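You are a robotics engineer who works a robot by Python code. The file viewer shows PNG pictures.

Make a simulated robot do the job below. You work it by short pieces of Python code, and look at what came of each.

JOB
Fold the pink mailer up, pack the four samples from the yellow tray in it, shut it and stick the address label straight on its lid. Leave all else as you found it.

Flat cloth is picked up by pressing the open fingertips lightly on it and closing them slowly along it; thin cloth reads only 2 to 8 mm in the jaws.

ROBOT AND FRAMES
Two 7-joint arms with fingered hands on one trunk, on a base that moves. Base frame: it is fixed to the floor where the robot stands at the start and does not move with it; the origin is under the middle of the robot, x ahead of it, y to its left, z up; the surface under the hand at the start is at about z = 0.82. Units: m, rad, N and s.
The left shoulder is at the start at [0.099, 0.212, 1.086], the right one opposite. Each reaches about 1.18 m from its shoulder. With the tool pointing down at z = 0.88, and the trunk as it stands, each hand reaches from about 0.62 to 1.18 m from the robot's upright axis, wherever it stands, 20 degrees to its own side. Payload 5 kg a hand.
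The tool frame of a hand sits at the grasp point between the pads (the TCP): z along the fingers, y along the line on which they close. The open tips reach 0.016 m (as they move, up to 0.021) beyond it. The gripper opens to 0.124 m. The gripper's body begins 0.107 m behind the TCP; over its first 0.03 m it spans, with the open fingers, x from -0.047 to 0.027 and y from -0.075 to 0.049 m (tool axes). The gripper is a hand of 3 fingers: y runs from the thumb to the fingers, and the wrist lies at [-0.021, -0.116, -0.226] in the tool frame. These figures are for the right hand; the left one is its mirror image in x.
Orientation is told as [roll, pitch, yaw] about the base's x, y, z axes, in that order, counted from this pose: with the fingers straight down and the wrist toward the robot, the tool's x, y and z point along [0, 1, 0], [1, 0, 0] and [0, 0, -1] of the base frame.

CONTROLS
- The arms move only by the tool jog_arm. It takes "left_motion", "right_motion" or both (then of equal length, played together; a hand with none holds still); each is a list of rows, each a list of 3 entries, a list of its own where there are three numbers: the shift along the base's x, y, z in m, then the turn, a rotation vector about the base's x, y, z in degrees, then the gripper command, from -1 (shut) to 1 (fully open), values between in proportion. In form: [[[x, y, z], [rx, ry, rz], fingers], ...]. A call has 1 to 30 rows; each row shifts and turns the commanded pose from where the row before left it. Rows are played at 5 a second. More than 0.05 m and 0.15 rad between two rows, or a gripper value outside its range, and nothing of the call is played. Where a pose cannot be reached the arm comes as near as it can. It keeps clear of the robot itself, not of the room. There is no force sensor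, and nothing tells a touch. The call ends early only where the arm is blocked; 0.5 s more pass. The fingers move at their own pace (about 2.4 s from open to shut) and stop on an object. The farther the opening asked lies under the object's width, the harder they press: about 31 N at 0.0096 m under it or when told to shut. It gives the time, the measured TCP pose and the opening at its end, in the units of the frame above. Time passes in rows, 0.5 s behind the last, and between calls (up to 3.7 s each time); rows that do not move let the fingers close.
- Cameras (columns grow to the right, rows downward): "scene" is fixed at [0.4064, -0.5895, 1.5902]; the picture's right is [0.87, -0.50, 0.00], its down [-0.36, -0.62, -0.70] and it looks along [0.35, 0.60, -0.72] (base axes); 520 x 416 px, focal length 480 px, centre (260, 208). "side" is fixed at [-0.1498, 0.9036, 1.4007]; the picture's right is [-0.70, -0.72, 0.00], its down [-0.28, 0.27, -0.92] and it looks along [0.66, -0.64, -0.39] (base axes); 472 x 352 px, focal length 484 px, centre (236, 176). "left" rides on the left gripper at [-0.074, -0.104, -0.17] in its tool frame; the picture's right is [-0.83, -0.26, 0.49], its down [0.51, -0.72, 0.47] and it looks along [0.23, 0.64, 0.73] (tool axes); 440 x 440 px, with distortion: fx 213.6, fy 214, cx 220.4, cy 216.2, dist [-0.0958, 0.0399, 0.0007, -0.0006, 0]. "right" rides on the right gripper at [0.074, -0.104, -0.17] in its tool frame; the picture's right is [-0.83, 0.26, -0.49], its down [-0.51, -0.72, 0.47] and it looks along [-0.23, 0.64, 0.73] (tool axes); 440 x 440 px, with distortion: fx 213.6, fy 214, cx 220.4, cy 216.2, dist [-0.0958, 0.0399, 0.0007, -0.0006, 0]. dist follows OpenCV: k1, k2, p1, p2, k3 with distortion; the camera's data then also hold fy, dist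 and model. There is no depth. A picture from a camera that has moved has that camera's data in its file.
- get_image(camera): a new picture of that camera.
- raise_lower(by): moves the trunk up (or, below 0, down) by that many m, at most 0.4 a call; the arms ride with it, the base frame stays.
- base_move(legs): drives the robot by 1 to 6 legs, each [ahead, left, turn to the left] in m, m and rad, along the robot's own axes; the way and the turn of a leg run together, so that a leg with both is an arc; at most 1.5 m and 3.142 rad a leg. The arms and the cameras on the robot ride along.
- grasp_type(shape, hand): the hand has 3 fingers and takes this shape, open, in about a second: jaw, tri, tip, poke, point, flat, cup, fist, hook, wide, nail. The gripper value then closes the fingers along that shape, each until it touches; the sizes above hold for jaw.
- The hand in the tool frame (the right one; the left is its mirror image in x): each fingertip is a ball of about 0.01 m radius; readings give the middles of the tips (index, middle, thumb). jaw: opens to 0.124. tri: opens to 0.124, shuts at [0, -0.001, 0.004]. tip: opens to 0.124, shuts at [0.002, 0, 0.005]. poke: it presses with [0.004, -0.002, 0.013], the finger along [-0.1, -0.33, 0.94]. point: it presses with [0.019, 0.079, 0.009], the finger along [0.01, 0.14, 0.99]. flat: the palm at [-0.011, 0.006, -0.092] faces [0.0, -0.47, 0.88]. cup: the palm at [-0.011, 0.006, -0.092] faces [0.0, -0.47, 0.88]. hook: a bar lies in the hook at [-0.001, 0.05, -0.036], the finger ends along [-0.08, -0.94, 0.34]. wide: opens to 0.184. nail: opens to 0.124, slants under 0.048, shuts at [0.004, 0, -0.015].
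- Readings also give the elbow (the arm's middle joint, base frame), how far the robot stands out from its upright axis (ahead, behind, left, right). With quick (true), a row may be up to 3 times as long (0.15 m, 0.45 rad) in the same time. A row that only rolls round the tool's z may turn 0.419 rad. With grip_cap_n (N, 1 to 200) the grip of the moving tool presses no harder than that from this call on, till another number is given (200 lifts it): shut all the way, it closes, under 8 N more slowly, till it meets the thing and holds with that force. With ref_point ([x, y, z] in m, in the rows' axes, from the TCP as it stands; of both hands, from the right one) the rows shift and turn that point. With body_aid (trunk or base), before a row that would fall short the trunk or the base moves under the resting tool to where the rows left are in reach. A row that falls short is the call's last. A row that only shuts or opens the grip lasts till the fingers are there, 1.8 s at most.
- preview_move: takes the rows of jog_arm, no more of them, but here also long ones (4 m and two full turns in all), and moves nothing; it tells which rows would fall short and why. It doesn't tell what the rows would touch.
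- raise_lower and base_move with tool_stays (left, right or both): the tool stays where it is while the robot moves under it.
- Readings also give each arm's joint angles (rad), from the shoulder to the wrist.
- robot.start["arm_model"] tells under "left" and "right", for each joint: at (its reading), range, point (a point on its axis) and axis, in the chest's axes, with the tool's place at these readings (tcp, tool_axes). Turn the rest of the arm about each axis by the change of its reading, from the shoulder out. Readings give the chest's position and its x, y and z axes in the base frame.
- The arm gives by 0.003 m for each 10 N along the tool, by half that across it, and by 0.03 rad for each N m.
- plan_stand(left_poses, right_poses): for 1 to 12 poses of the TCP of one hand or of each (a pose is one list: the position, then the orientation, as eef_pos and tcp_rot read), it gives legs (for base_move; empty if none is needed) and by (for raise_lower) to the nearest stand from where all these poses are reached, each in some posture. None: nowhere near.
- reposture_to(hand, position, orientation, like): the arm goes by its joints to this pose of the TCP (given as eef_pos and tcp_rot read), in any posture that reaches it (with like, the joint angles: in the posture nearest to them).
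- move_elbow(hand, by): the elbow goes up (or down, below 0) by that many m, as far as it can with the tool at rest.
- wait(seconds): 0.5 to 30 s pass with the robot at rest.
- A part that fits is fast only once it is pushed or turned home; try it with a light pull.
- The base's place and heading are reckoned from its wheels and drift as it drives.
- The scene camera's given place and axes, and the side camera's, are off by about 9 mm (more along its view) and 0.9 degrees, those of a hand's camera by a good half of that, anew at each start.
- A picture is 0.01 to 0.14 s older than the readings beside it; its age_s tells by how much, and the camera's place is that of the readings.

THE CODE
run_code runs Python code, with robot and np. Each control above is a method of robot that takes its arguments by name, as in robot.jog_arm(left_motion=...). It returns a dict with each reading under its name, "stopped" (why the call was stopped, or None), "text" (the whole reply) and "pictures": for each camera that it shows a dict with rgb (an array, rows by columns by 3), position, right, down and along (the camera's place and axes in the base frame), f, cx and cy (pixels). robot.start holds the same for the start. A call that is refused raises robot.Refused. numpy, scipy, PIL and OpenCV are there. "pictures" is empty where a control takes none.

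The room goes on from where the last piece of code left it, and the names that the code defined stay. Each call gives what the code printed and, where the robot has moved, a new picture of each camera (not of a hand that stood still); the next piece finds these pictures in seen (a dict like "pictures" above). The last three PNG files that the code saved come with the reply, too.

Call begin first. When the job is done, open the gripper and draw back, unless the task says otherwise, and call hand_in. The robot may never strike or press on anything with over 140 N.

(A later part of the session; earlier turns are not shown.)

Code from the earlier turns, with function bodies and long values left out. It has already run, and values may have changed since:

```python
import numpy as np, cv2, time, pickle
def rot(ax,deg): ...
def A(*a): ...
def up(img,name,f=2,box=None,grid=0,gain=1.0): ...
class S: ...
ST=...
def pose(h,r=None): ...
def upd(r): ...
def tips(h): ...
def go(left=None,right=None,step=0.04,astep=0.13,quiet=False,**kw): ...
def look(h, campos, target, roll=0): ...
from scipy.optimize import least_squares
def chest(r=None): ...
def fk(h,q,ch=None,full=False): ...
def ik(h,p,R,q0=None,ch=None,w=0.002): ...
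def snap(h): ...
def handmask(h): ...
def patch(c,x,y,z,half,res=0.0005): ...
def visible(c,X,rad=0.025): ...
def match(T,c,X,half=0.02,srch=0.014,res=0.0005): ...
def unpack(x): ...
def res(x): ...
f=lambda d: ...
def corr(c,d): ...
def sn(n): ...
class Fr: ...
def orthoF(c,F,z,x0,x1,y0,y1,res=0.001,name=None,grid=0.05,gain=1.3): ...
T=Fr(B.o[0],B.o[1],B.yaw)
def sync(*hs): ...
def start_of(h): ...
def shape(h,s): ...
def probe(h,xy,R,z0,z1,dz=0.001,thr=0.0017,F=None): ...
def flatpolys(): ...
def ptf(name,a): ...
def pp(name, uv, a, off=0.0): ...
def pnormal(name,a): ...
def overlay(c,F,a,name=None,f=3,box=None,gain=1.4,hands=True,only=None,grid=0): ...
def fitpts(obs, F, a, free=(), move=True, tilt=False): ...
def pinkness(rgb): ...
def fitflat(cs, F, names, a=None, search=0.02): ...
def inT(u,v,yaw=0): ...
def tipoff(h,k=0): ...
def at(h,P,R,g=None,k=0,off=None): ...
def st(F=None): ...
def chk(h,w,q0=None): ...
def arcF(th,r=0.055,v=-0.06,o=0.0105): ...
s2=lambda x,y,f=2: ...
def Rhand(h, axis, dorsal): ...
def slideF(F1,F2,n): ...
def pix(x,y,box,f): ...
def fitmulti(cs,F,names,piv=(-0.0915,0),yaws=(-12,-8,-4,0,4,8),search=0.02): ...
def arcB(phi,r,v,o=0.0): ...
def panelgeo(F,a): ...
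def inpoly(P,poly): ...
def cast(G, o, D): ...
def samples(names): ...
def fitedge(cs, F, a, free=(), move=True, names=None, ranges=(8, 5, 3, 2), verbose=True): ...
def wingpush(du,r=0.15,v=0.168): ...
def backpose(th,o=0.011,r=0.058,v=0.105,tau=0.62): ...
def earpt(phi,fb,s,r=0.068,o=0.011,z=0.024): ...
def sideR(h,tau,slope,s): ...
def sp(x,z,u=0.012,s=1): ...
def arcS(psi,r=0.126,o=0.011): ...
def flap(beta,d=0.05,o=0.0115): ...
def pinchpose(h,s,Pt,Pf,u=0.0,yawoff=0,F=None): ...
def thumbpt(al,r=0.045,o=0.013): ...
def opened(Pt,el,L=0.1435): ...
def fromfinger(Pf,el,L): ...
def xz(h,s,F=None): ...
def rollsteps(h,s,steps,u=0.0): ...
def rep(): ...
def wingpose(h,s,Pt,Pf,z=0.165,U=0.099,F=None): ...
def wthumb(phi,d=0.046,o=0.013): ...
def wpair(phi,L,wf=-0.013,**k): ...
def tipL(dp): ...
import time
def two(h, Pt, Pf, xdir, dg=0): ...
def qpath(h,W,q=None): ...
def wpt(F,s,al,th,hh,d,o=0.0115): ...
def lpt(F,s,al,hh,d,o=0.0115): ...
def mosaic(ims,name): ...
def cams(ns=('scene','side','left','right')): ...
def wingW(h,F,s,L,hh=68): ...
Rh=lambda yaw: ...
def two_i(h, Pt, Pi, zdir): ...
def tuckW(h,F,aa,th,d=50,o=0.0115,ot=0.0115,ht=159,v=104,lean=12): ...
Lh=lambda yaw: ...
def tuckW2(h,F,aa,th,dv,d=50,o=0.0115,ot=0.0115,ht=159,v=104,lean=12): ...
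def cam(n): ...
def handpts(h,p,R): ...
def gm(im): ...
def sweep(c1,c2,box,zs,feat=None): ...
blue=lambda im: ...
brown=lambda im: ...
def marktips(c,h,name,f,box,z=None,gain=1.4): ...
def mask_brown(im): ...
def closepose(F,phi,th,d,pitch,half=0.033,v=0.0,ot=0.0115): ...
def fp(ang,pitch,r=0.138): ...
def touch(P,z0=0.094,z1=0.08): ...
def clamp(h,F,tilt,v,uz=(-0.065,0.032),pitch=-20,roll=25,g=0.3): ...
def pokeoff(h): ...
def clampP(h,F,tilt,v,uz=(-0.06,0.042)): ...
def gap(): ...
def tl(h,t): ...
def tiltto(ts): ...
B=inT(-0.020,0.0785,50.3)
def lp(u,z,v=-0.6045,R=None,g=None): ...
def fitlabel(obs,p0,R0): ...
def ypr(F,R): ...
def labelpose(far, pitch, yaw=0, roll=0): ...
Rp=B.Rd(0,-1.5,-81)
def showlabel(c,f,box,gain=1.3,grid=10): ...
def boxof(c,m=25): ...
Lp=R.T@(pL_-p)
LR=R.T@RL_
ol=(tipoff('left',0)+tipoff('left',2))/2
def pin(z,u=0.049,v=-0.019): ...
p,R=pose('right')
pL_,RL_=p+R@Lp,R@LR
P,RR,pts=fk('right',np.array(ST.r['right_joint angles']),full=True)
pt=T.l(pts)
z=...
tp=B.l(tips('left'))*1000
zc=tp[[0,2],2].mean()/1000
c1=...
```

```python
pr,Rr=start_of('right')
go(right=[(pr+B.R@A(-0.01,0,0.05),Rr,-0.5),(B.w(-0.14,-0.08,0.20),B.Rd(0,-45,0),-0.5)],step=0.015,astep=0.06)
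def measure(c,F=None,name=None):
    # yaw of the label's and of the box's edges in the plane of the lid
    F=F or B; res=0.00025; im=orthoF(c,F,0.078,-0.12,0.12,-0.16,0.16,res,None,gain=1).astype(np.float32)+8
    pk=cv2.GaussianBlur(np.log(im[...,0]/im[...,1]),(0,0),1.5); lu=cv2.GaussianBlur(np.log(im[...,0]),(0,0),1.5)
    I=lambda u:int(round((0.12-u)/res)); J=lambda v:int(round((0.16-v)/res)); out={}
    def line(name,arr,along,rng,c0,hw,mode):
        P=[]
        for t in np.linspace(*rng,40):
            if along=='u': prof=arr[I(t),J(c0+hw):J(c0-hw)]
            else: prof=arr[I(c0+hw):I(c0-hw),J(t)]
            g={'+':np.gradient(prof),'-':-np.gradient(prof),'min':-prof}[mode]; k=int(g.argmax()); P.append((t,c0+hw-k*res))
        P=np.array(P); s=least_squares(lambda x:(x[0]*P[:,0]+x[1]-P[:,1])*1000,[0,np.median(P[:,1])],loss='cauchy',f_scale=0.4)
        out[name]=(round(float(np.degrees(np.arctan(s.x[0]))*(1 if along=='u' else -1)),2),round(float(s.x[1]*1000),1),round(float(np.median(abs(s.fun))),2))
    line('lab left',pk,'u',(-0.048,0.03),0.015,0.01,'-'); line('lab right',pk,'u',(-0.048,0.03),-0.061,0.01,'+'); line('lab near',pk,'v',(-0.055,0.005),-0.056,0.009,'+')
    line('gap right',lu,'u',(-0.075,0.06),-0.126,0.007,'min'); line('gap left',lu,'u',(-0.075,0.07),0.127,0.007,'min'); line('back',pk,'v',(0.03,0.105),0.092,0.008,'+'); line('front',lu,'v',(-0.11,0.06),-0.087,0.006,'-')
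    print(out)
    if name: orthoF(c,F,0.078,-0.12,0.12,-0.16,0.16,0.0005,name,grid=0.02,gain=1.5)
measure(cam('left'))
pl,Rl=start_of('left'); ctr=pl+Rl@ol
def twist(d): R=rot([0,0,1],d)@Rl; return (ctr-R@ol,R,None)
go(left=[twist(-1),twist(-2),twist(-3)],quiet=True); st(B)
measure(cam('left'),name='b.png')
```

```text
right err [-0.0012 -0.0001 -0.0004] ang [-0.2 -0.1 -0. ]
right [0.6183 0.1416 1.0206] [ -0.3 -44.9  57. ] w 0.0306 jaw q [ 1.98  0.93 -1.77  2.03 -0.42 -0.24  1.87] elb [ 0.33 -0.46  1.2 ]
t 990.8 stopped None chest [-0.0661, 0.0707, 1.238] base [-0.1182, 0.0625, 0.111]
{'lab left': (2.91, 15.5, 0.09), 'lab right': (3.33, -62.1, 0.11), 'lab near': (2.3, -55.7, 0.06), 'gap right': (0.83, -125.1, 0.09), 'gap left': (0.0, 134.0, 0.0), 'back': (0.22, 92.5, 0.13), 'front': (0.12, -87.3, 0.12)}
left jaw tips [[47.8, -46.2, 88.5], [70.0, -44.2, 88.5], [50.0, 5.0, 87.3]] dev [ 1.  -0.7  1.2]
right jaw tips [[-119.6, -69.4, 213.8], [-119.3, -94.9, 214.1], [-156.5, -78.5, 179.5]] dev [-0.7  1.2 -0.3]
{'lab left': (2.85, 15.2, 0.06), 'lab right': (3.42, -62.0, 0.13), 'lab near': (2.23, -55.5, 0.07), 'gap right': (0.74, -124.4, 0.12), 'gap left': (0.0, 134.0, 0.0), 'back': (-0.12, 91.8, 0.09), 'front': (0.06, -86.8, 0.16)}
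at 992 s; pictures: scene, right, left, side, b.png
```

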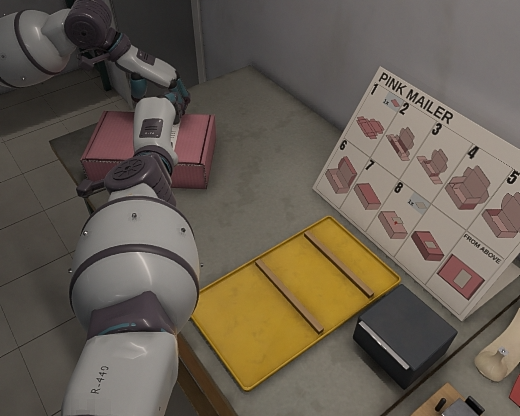

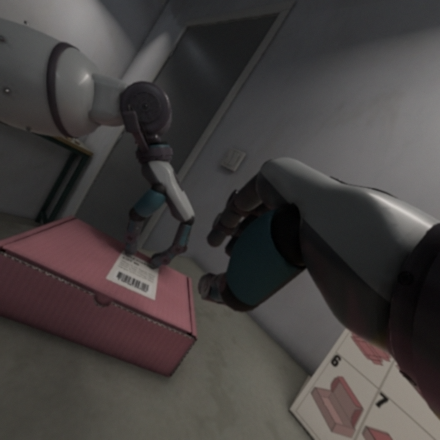

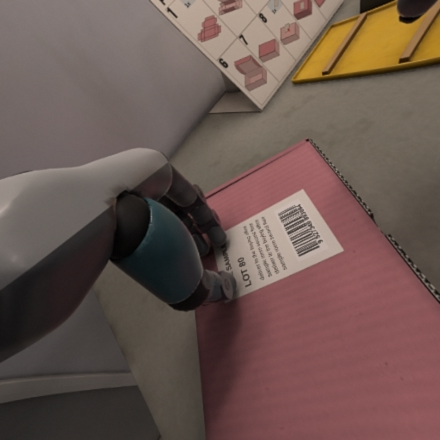

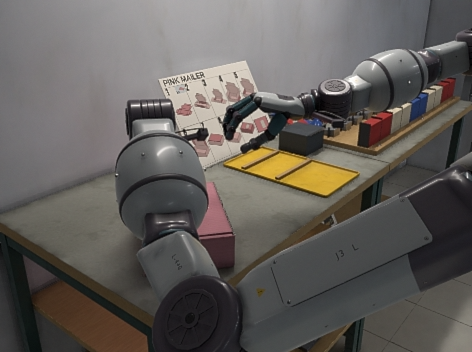

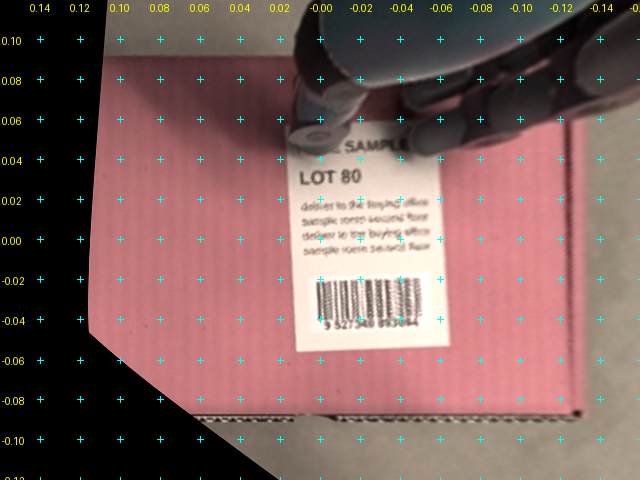

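```python
ctr=ctr+A(0,0,-0.002)
go(left=[twist(-3),twist(-3)],quiet=True); st(B)
for d in (-4.5,-6,-7.5):
    go(left=[twist(d)],quiet=True); print(d,(B.l(tips('left'))[[0,2]]*1000).round(1).tolist()); measure(cam('left'))
```

```text
left jaw tips [[47.9, -46.0, 88.6], [70.1, -44.0, 88.6], [50.1, 5.2, 87.6]] dev [ 1.2 -0.6  3.4]
right jaw tips [[-119.6, -69.0, 216.2], [-119.3, -94.5, 216.6], [-156.5, -78.0, 181.8]] dev [-0.7  1.7  2.1]
-4.5 [[46.8, -48.4, 89.0], [50.3, 2.8, 88.4]]
{'lab left': (2.72, 15.6, 0.07), 'lab right': (3.07, -61.7, 0.09), 'lab near': (2.16, -54.4, 0.07), 'gap right': (0.54, -124.0, 0.08), 'gap left': (0.0, 134.0, 0.0), 'back': (-0.19, 92.9, 0.13), 'front': (0.09, -85.7, 0.1)}
-6 [[45.2, -47.0, 88.9], [49.9, 5.4, 89.8]]
{'lab left': (2.85, 15.6, 0.07), 'lab right': (3.21, -61.9, 0.08), 'lab near': (2.23, -56.3, 0.06), 'gap right': (0.77, -124.6, 0.09), 'gap left': (0.0, 134.0, 0.0), 'back': (-0.11, 91.4, 0.06), 'front': (0.1, -87.5, 0.16)}
-7.5 [[45.1, -46.8, 88.9], [51.9, 5.4, 89.7]]
{'lab left': (2.79, 15.5, 0.07), 'lab right': (3.26, -61.8, 0.07), 'lab near': (2.28, -56.1, 0.06), 'gap right': (0.73, -124.3, 0.13), 'gap left': (0.0, 134.0, 0.0), 'back': (-0.24, 91.8, 0.09), 'front': (0.17, -87.4, 0.13)}
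at 994 s; pictures: scene, left, side
```

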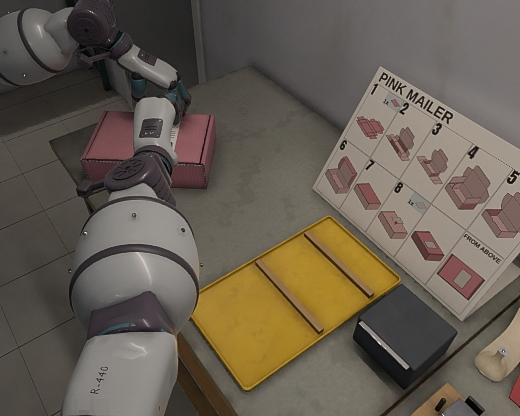

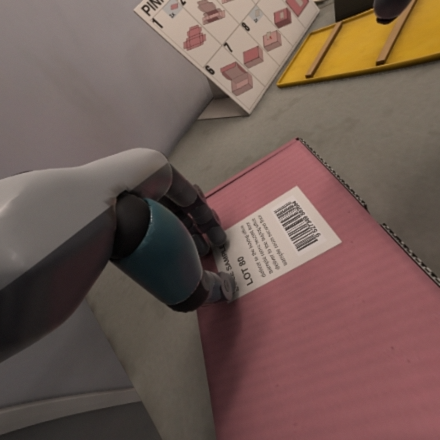

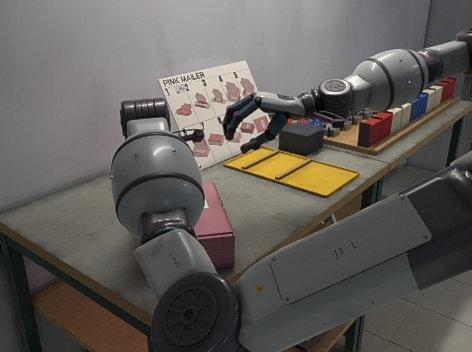

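```python
go(left=[(ctr+A(0,0,0.018)-rot([0,0,1],-7.5)@Rl@ol,rot([0,0,1],-7.5)@Rl,None)],step=0.006,quiet=True)
def press(u,v):
    zc=0.0887+0.02*(0.048-u)
    go(left=[pin(0.103,u,v)],step=0.015,quiet=True)
    go(left=[pin(zc+0.001,u,v),pin(zc-0.0045,u,v),pin(zc-0.0045,u,v),pin(zc-0.0045,u,v)],step=0.005,quiet=True)
    tp=B.l(tips('left'))*1000; print((u,v),tp.round(0).tolist(),'give',round(tp[:,2].mean()-(zc-0.0045)*1000,1))
    go(left=[pin(0.103,u,v)],step=0.006,quiet=True)
for u,v in ((0.030,-0.021),(0.0,-0.022),(-0.022,-0.023),(-0.045,-0.024)): press(u,v)
go(left=[(None,None,-1)]*3,quiet=True); ol=(tipoff('left',0)+tipoff('left',2))/2
for u,v in ((-0.04,-0.024),(-0.005,-0.023),(0.03,-0.022)): press(u,v)
go(left=[pin(0.14,0.06,0.03)],step=0.015,quiet=True)
c1=cams(('scene','left')); measure(c1[1],name='b.png')
```

```text
(0.03, -0.021) [[32.0, -47.0, 89.0], [54.0, -44.0, 89.0], [32.0, 5.0, 89.0]] give 4.6
(0.0, -0.022) [[1.0, -50.0, 89.0], [23.0, -46.0, 89.0], [1.0, 1.0, 90.0]] give 4.3
(-0.022, -0.023) [[-22.0, -51.0, 89.0], [1.0, -48.0, 89.0], [-22.0, 0.0, 89.0]] give 3.5
(-0.045, -0.024) [[-44.0, -51.0, 90.0], [-22.0, -48.0, 90.0], [-43.0, 1.0, 90.0]] give 4.1
(-0.04, -0.024) [[-45.0, -29.0, 89.0], [-21.0, -22.0, 90.0], [-35.0, -19.0, 93.0]] give 4.7
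(-0.005, -0.023) [[-8.0, -31.0, 88.0], [16.0, -24.0, 90.0], [2.0, -21.0, 92.0]] give 4.5
(0.03, -0.022) [[27.0, -28.0, 87.0], [51.0, -21.0, 89.0], [37.0, -18.0, 91.0]] give 4.3
{'lab left': (1.65, 18.1, 0.13), 'lab right': (1.0, -58.2, 0.17), 'lab near': (2.45, -54.7, 0.08), 'gap right': (-0.89, -121.7, 0.08), 'gap left': (0.15, 128.6, 0.06), 'back': (-0.39, 92.4, 0.21), 'front': (0.15, -85.3, 0.08)}
at 1023 s; pictures: scene, left, side, b.png
```

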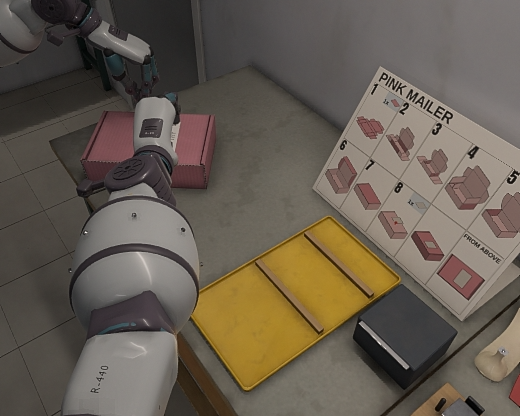

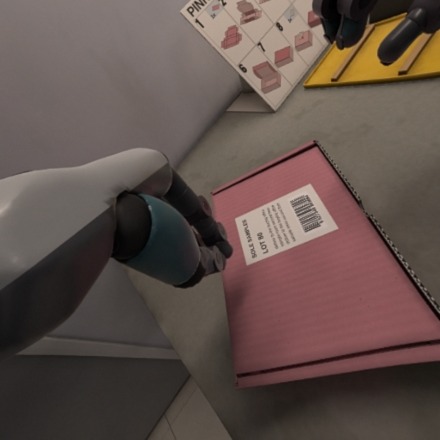

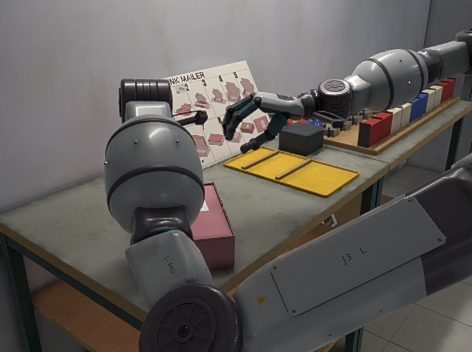

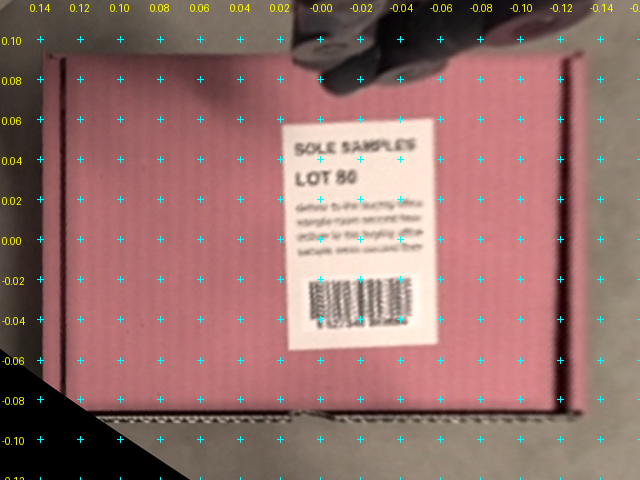

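```python
go(left=[(B.w(0.11,0.16,0.17),B.Rd(0,-20,-85),0.3),(B.w(0.12,0.22,0.13),B.Rd(0,-40,-88),0.3)],right=[(B.w(-0.12,-0.17,0.13),B.Rd(0,-35,0),-0.3)],step=0.02,astep=0.08)
c1=cams()
up(c1[2],'a.png',4,(190,120,440,380),gain=1.6); up(c1[3],'b.png',4,(0,130,260,380),gain=1.6); up(c1[0],'c.png',6,(70,95,230,205),gain=1.4);
```

```text
left err [ 0.0014  0.0011 -0.0012] ang [-0.1 -0.3 -0.2]
right err [-0.001   0.0014  0.0007] ang [-0.4 -0.2  0.2]
left [0.5118 0.5245 0.9498] [  0.1 -40.3 -31.4] w 0.08 jaw q [ 0.34  1.03  0.16  1.95  1.86 -0.56 -0.8 ] elb [-0.12  0.7   0.98]
right [0.7048 0.1106 0.9517] [ -0.5 -34.8  57.3] w 0.0433 jaw q [ 2.06  0.83 -1.9   1.75 -0.33 -0.04  1.84] elb [ 0.36 -0.43  1.21]
t 1025.4 stopped None chest [-0.0662, 0.0718, 1.2376] base [-0.1183, 0.0626, 0.111]
at 1025 s; pictures: scene, right, left, side, a.png, b.png, c.png
```

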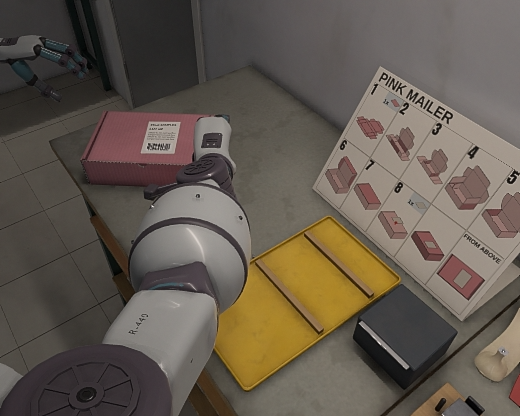

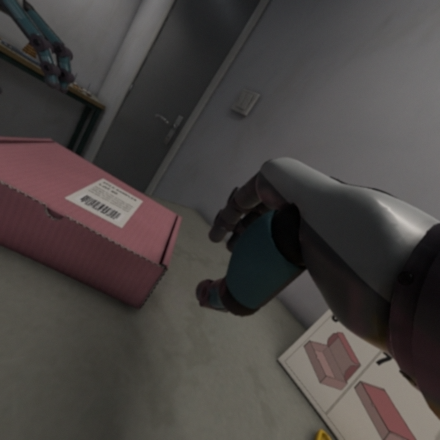

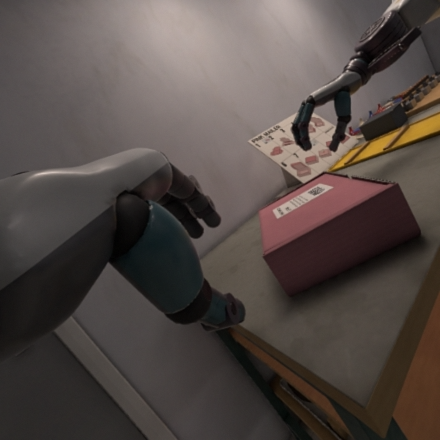

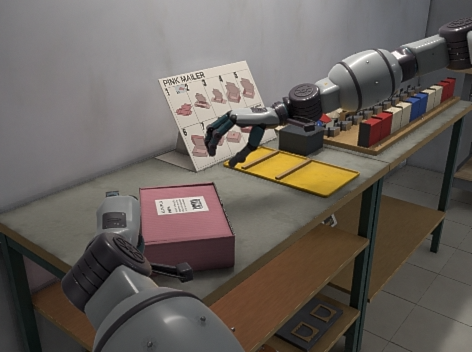

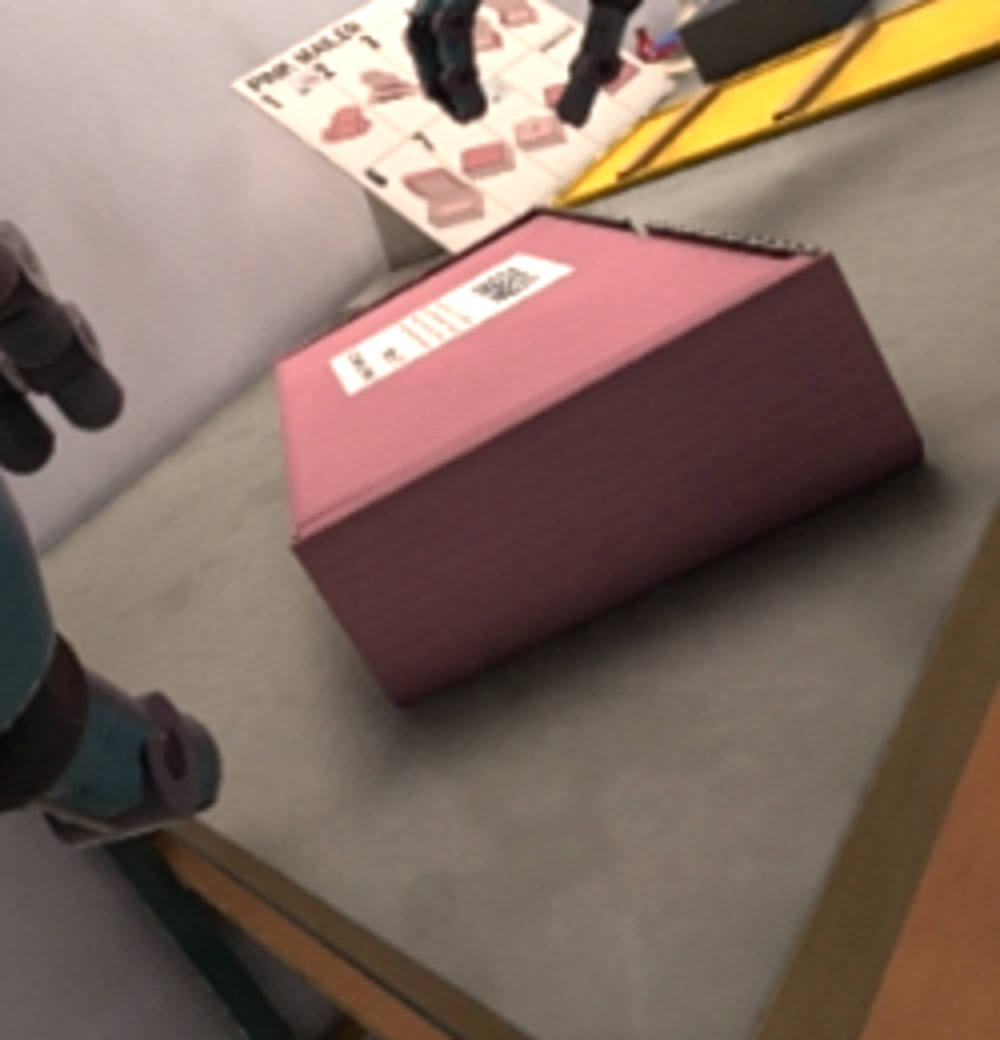

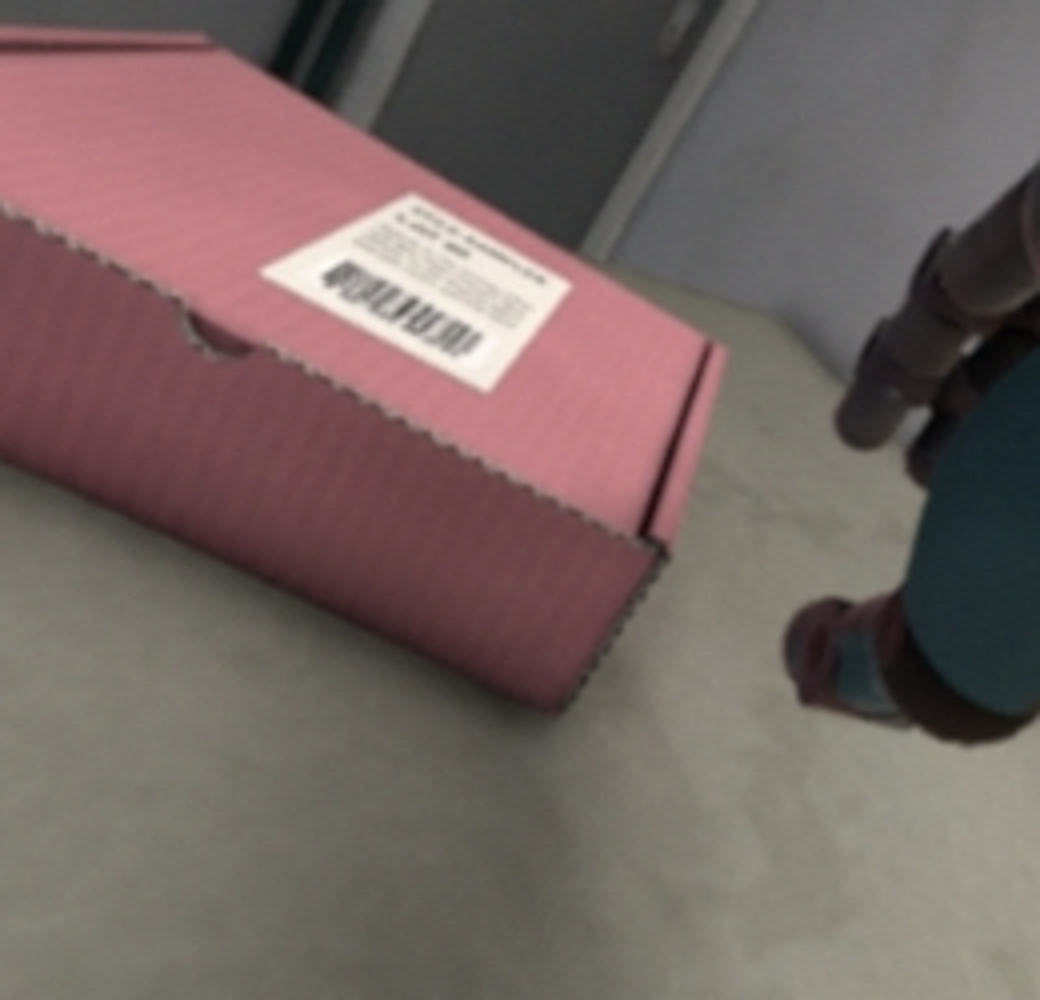

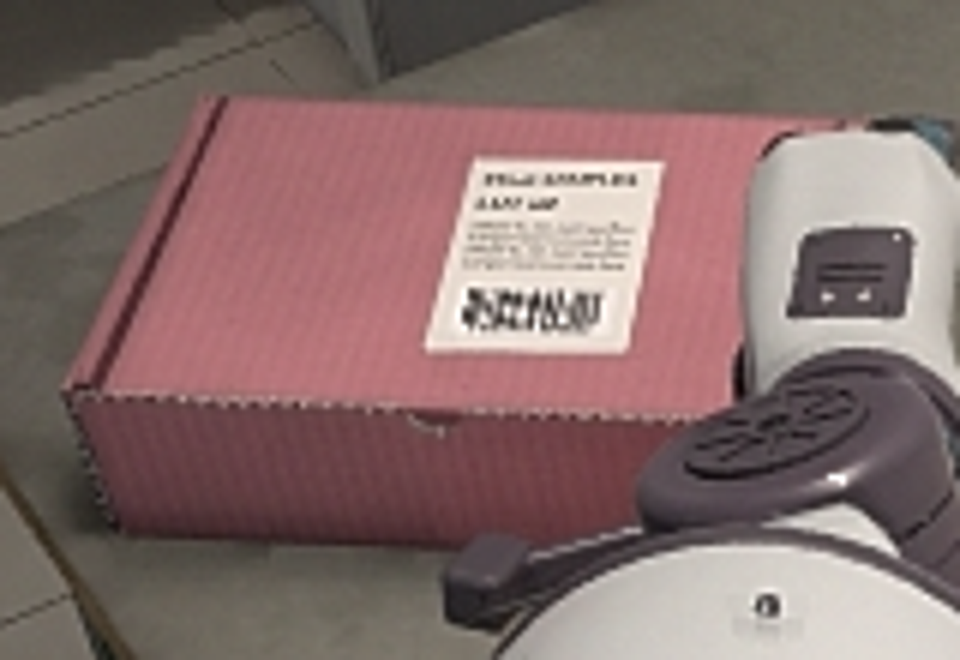

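```python
go(left=[(T.w(-0.20,0.38,0.22),T.Rd(0,-15,-25),1.0)],right=[(T.w(-0.08,-0.25,0.22),T.Rd(0,-20,35),1.0),(T.w(-0.22,-0.55,0.25),T.Rd(0,-10,5),1.0)],step=0.025,astep=0.08,grip_cap_n=200)
c0=cams(('scene','side')); upd(robot.wait(seconds=30)); c1=cams()
measure(c1[0])
s0=robot.start['pictures']
mosaic([up(s0['scene']['rgb'],None,1.7),up(c1[0],None,1.7)],'a.png'); mosaic([up(s0['side']['rgb'],None,1.9),up(c1[1],None,1.9)],'b.png')
mosaic([up(c[0],None,5,(70,95,230,205),gain=1.4) for c in (c0,c1)],'c.png')
def shift(n,i,box):
    A0=cv2.cvtColor(s0[n]['rgb'],cv2.COLOR_RGB2GRAY).astype(np.float32); A1=cv2.cvtColor(c1[i]['rgb'],cv2.COLOR_RGB2GRAY).astype(np.float32)
    x0,y0,x1,y1=box; m=cv2.matchTemplate(A1[y0-8:y1+8,x0-8:x1+8],A0[y0:y1,x0:x1],cv2.TM_CCOEFF_NORMED); _,mx,_,l=cv2.minMaxLoc(m); return (l[0]-8,l[1]-8,round(mx,2))
print('tray corner',shift('scene',0,(318,208,345,228)),shift('scene',0,(385,268,408,288)),'printer',shift('scene',0,(440,315,468,345)),'board',shift('scene',0,(370,60,440,120)))
print(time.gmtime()[3:5])
```

```text
left err [-0.0002 -0.0007  0.0006] ang [-0.1 -0.1  0.1]
right err [-0.0025  0.0004 -0.0021] ang [-0.2  0.3  0.2]
left [0.4156 0.5809 1.0416] [ -0.1 -15.1 -18.3] w 0.1171 jaw q [-0.05  1.27  0.72  2.15  1.48 -0.93 -0.04] elb [-0.16  0.74  1.11]
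right [ 0.4996 -0.3442  1.0689] [-0.2 -9.7 11.7] w 0.1173 jaw q [ 2.59  1.77 -1.94  2.25  1.24 -1.02  0.48] elb [-0.02 -0.62  1.19]
t 1030.4 stopped None chest [-0.0658, 0.0718, 1.2404] base [-0.1182, 0.0626, 0.111]
{'lab left': (3.37, 13.8, 0.39), 'lab right': (2.64, -63.7, 0.36), 'lab near': (-0.08, -61.8, 0.64), 'gap right': (0.33, -127.4, 0.24), 'gap left': (0.62, 125.1, 0.19), 'back': (3.39, 96.9, 0.14), 'front': (-0.01, -92.7, 0.04)}
tray corner (6, 6, 0.75) (0, 0, 0.99) printer (0, 0, 1.0) board (0, 0, 1.0)
(3, 20)
at 1065 s; pictures: scene, right, left, side, a.png, b.png, c.png
```

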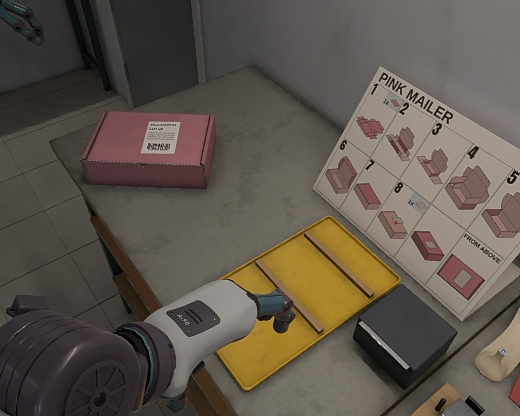

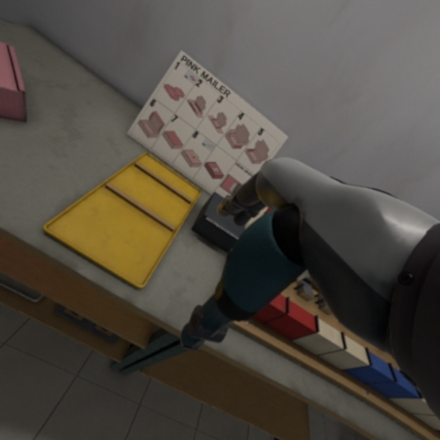

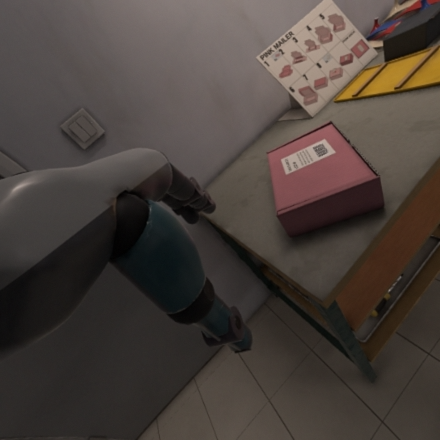

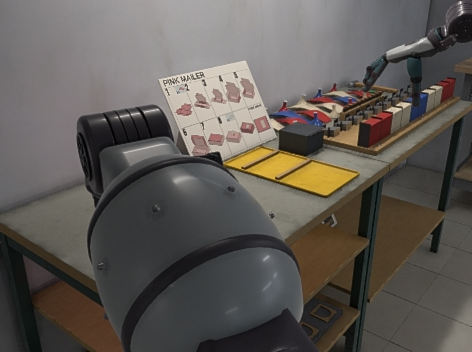

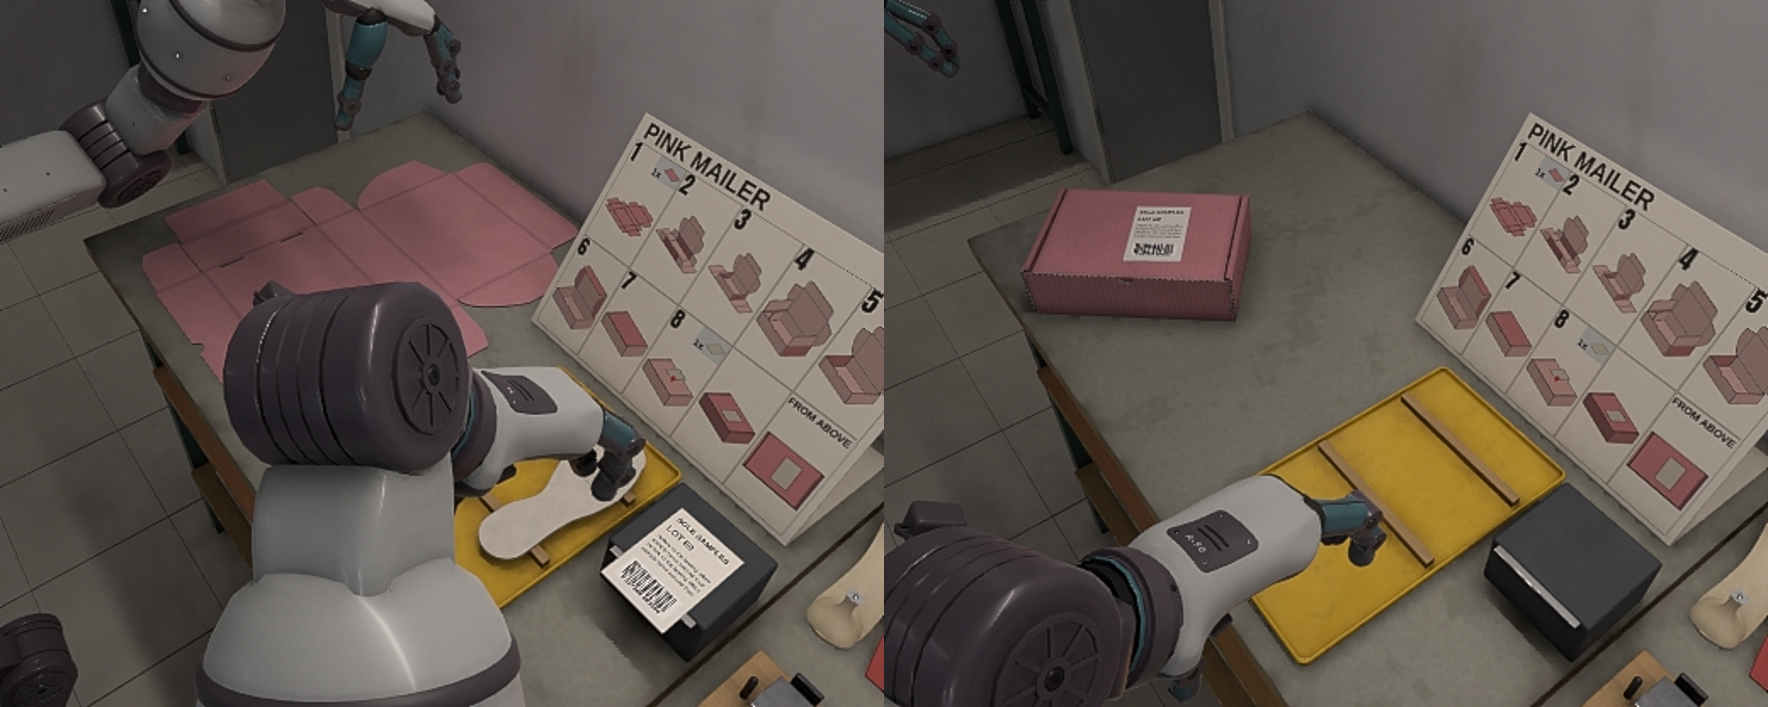

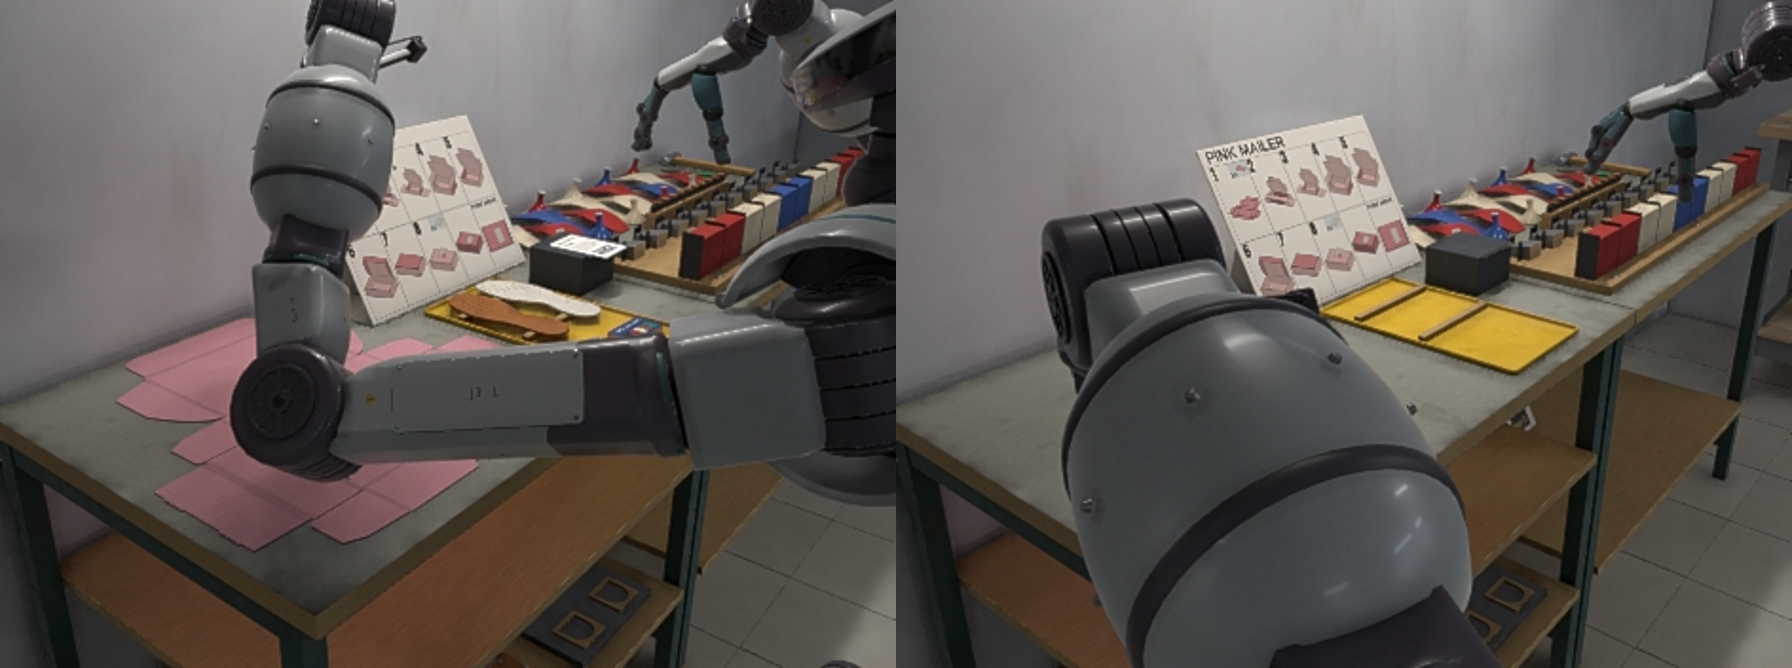

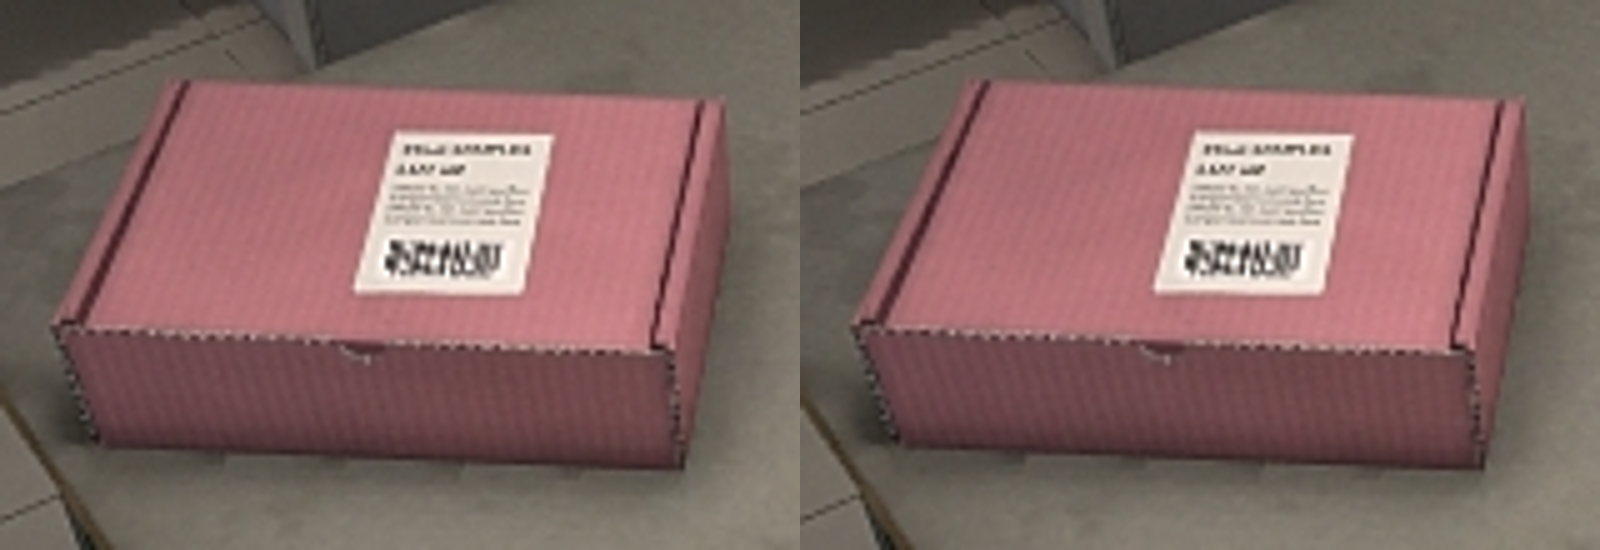

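Request:
hand_in()

```text
Handed in.
```

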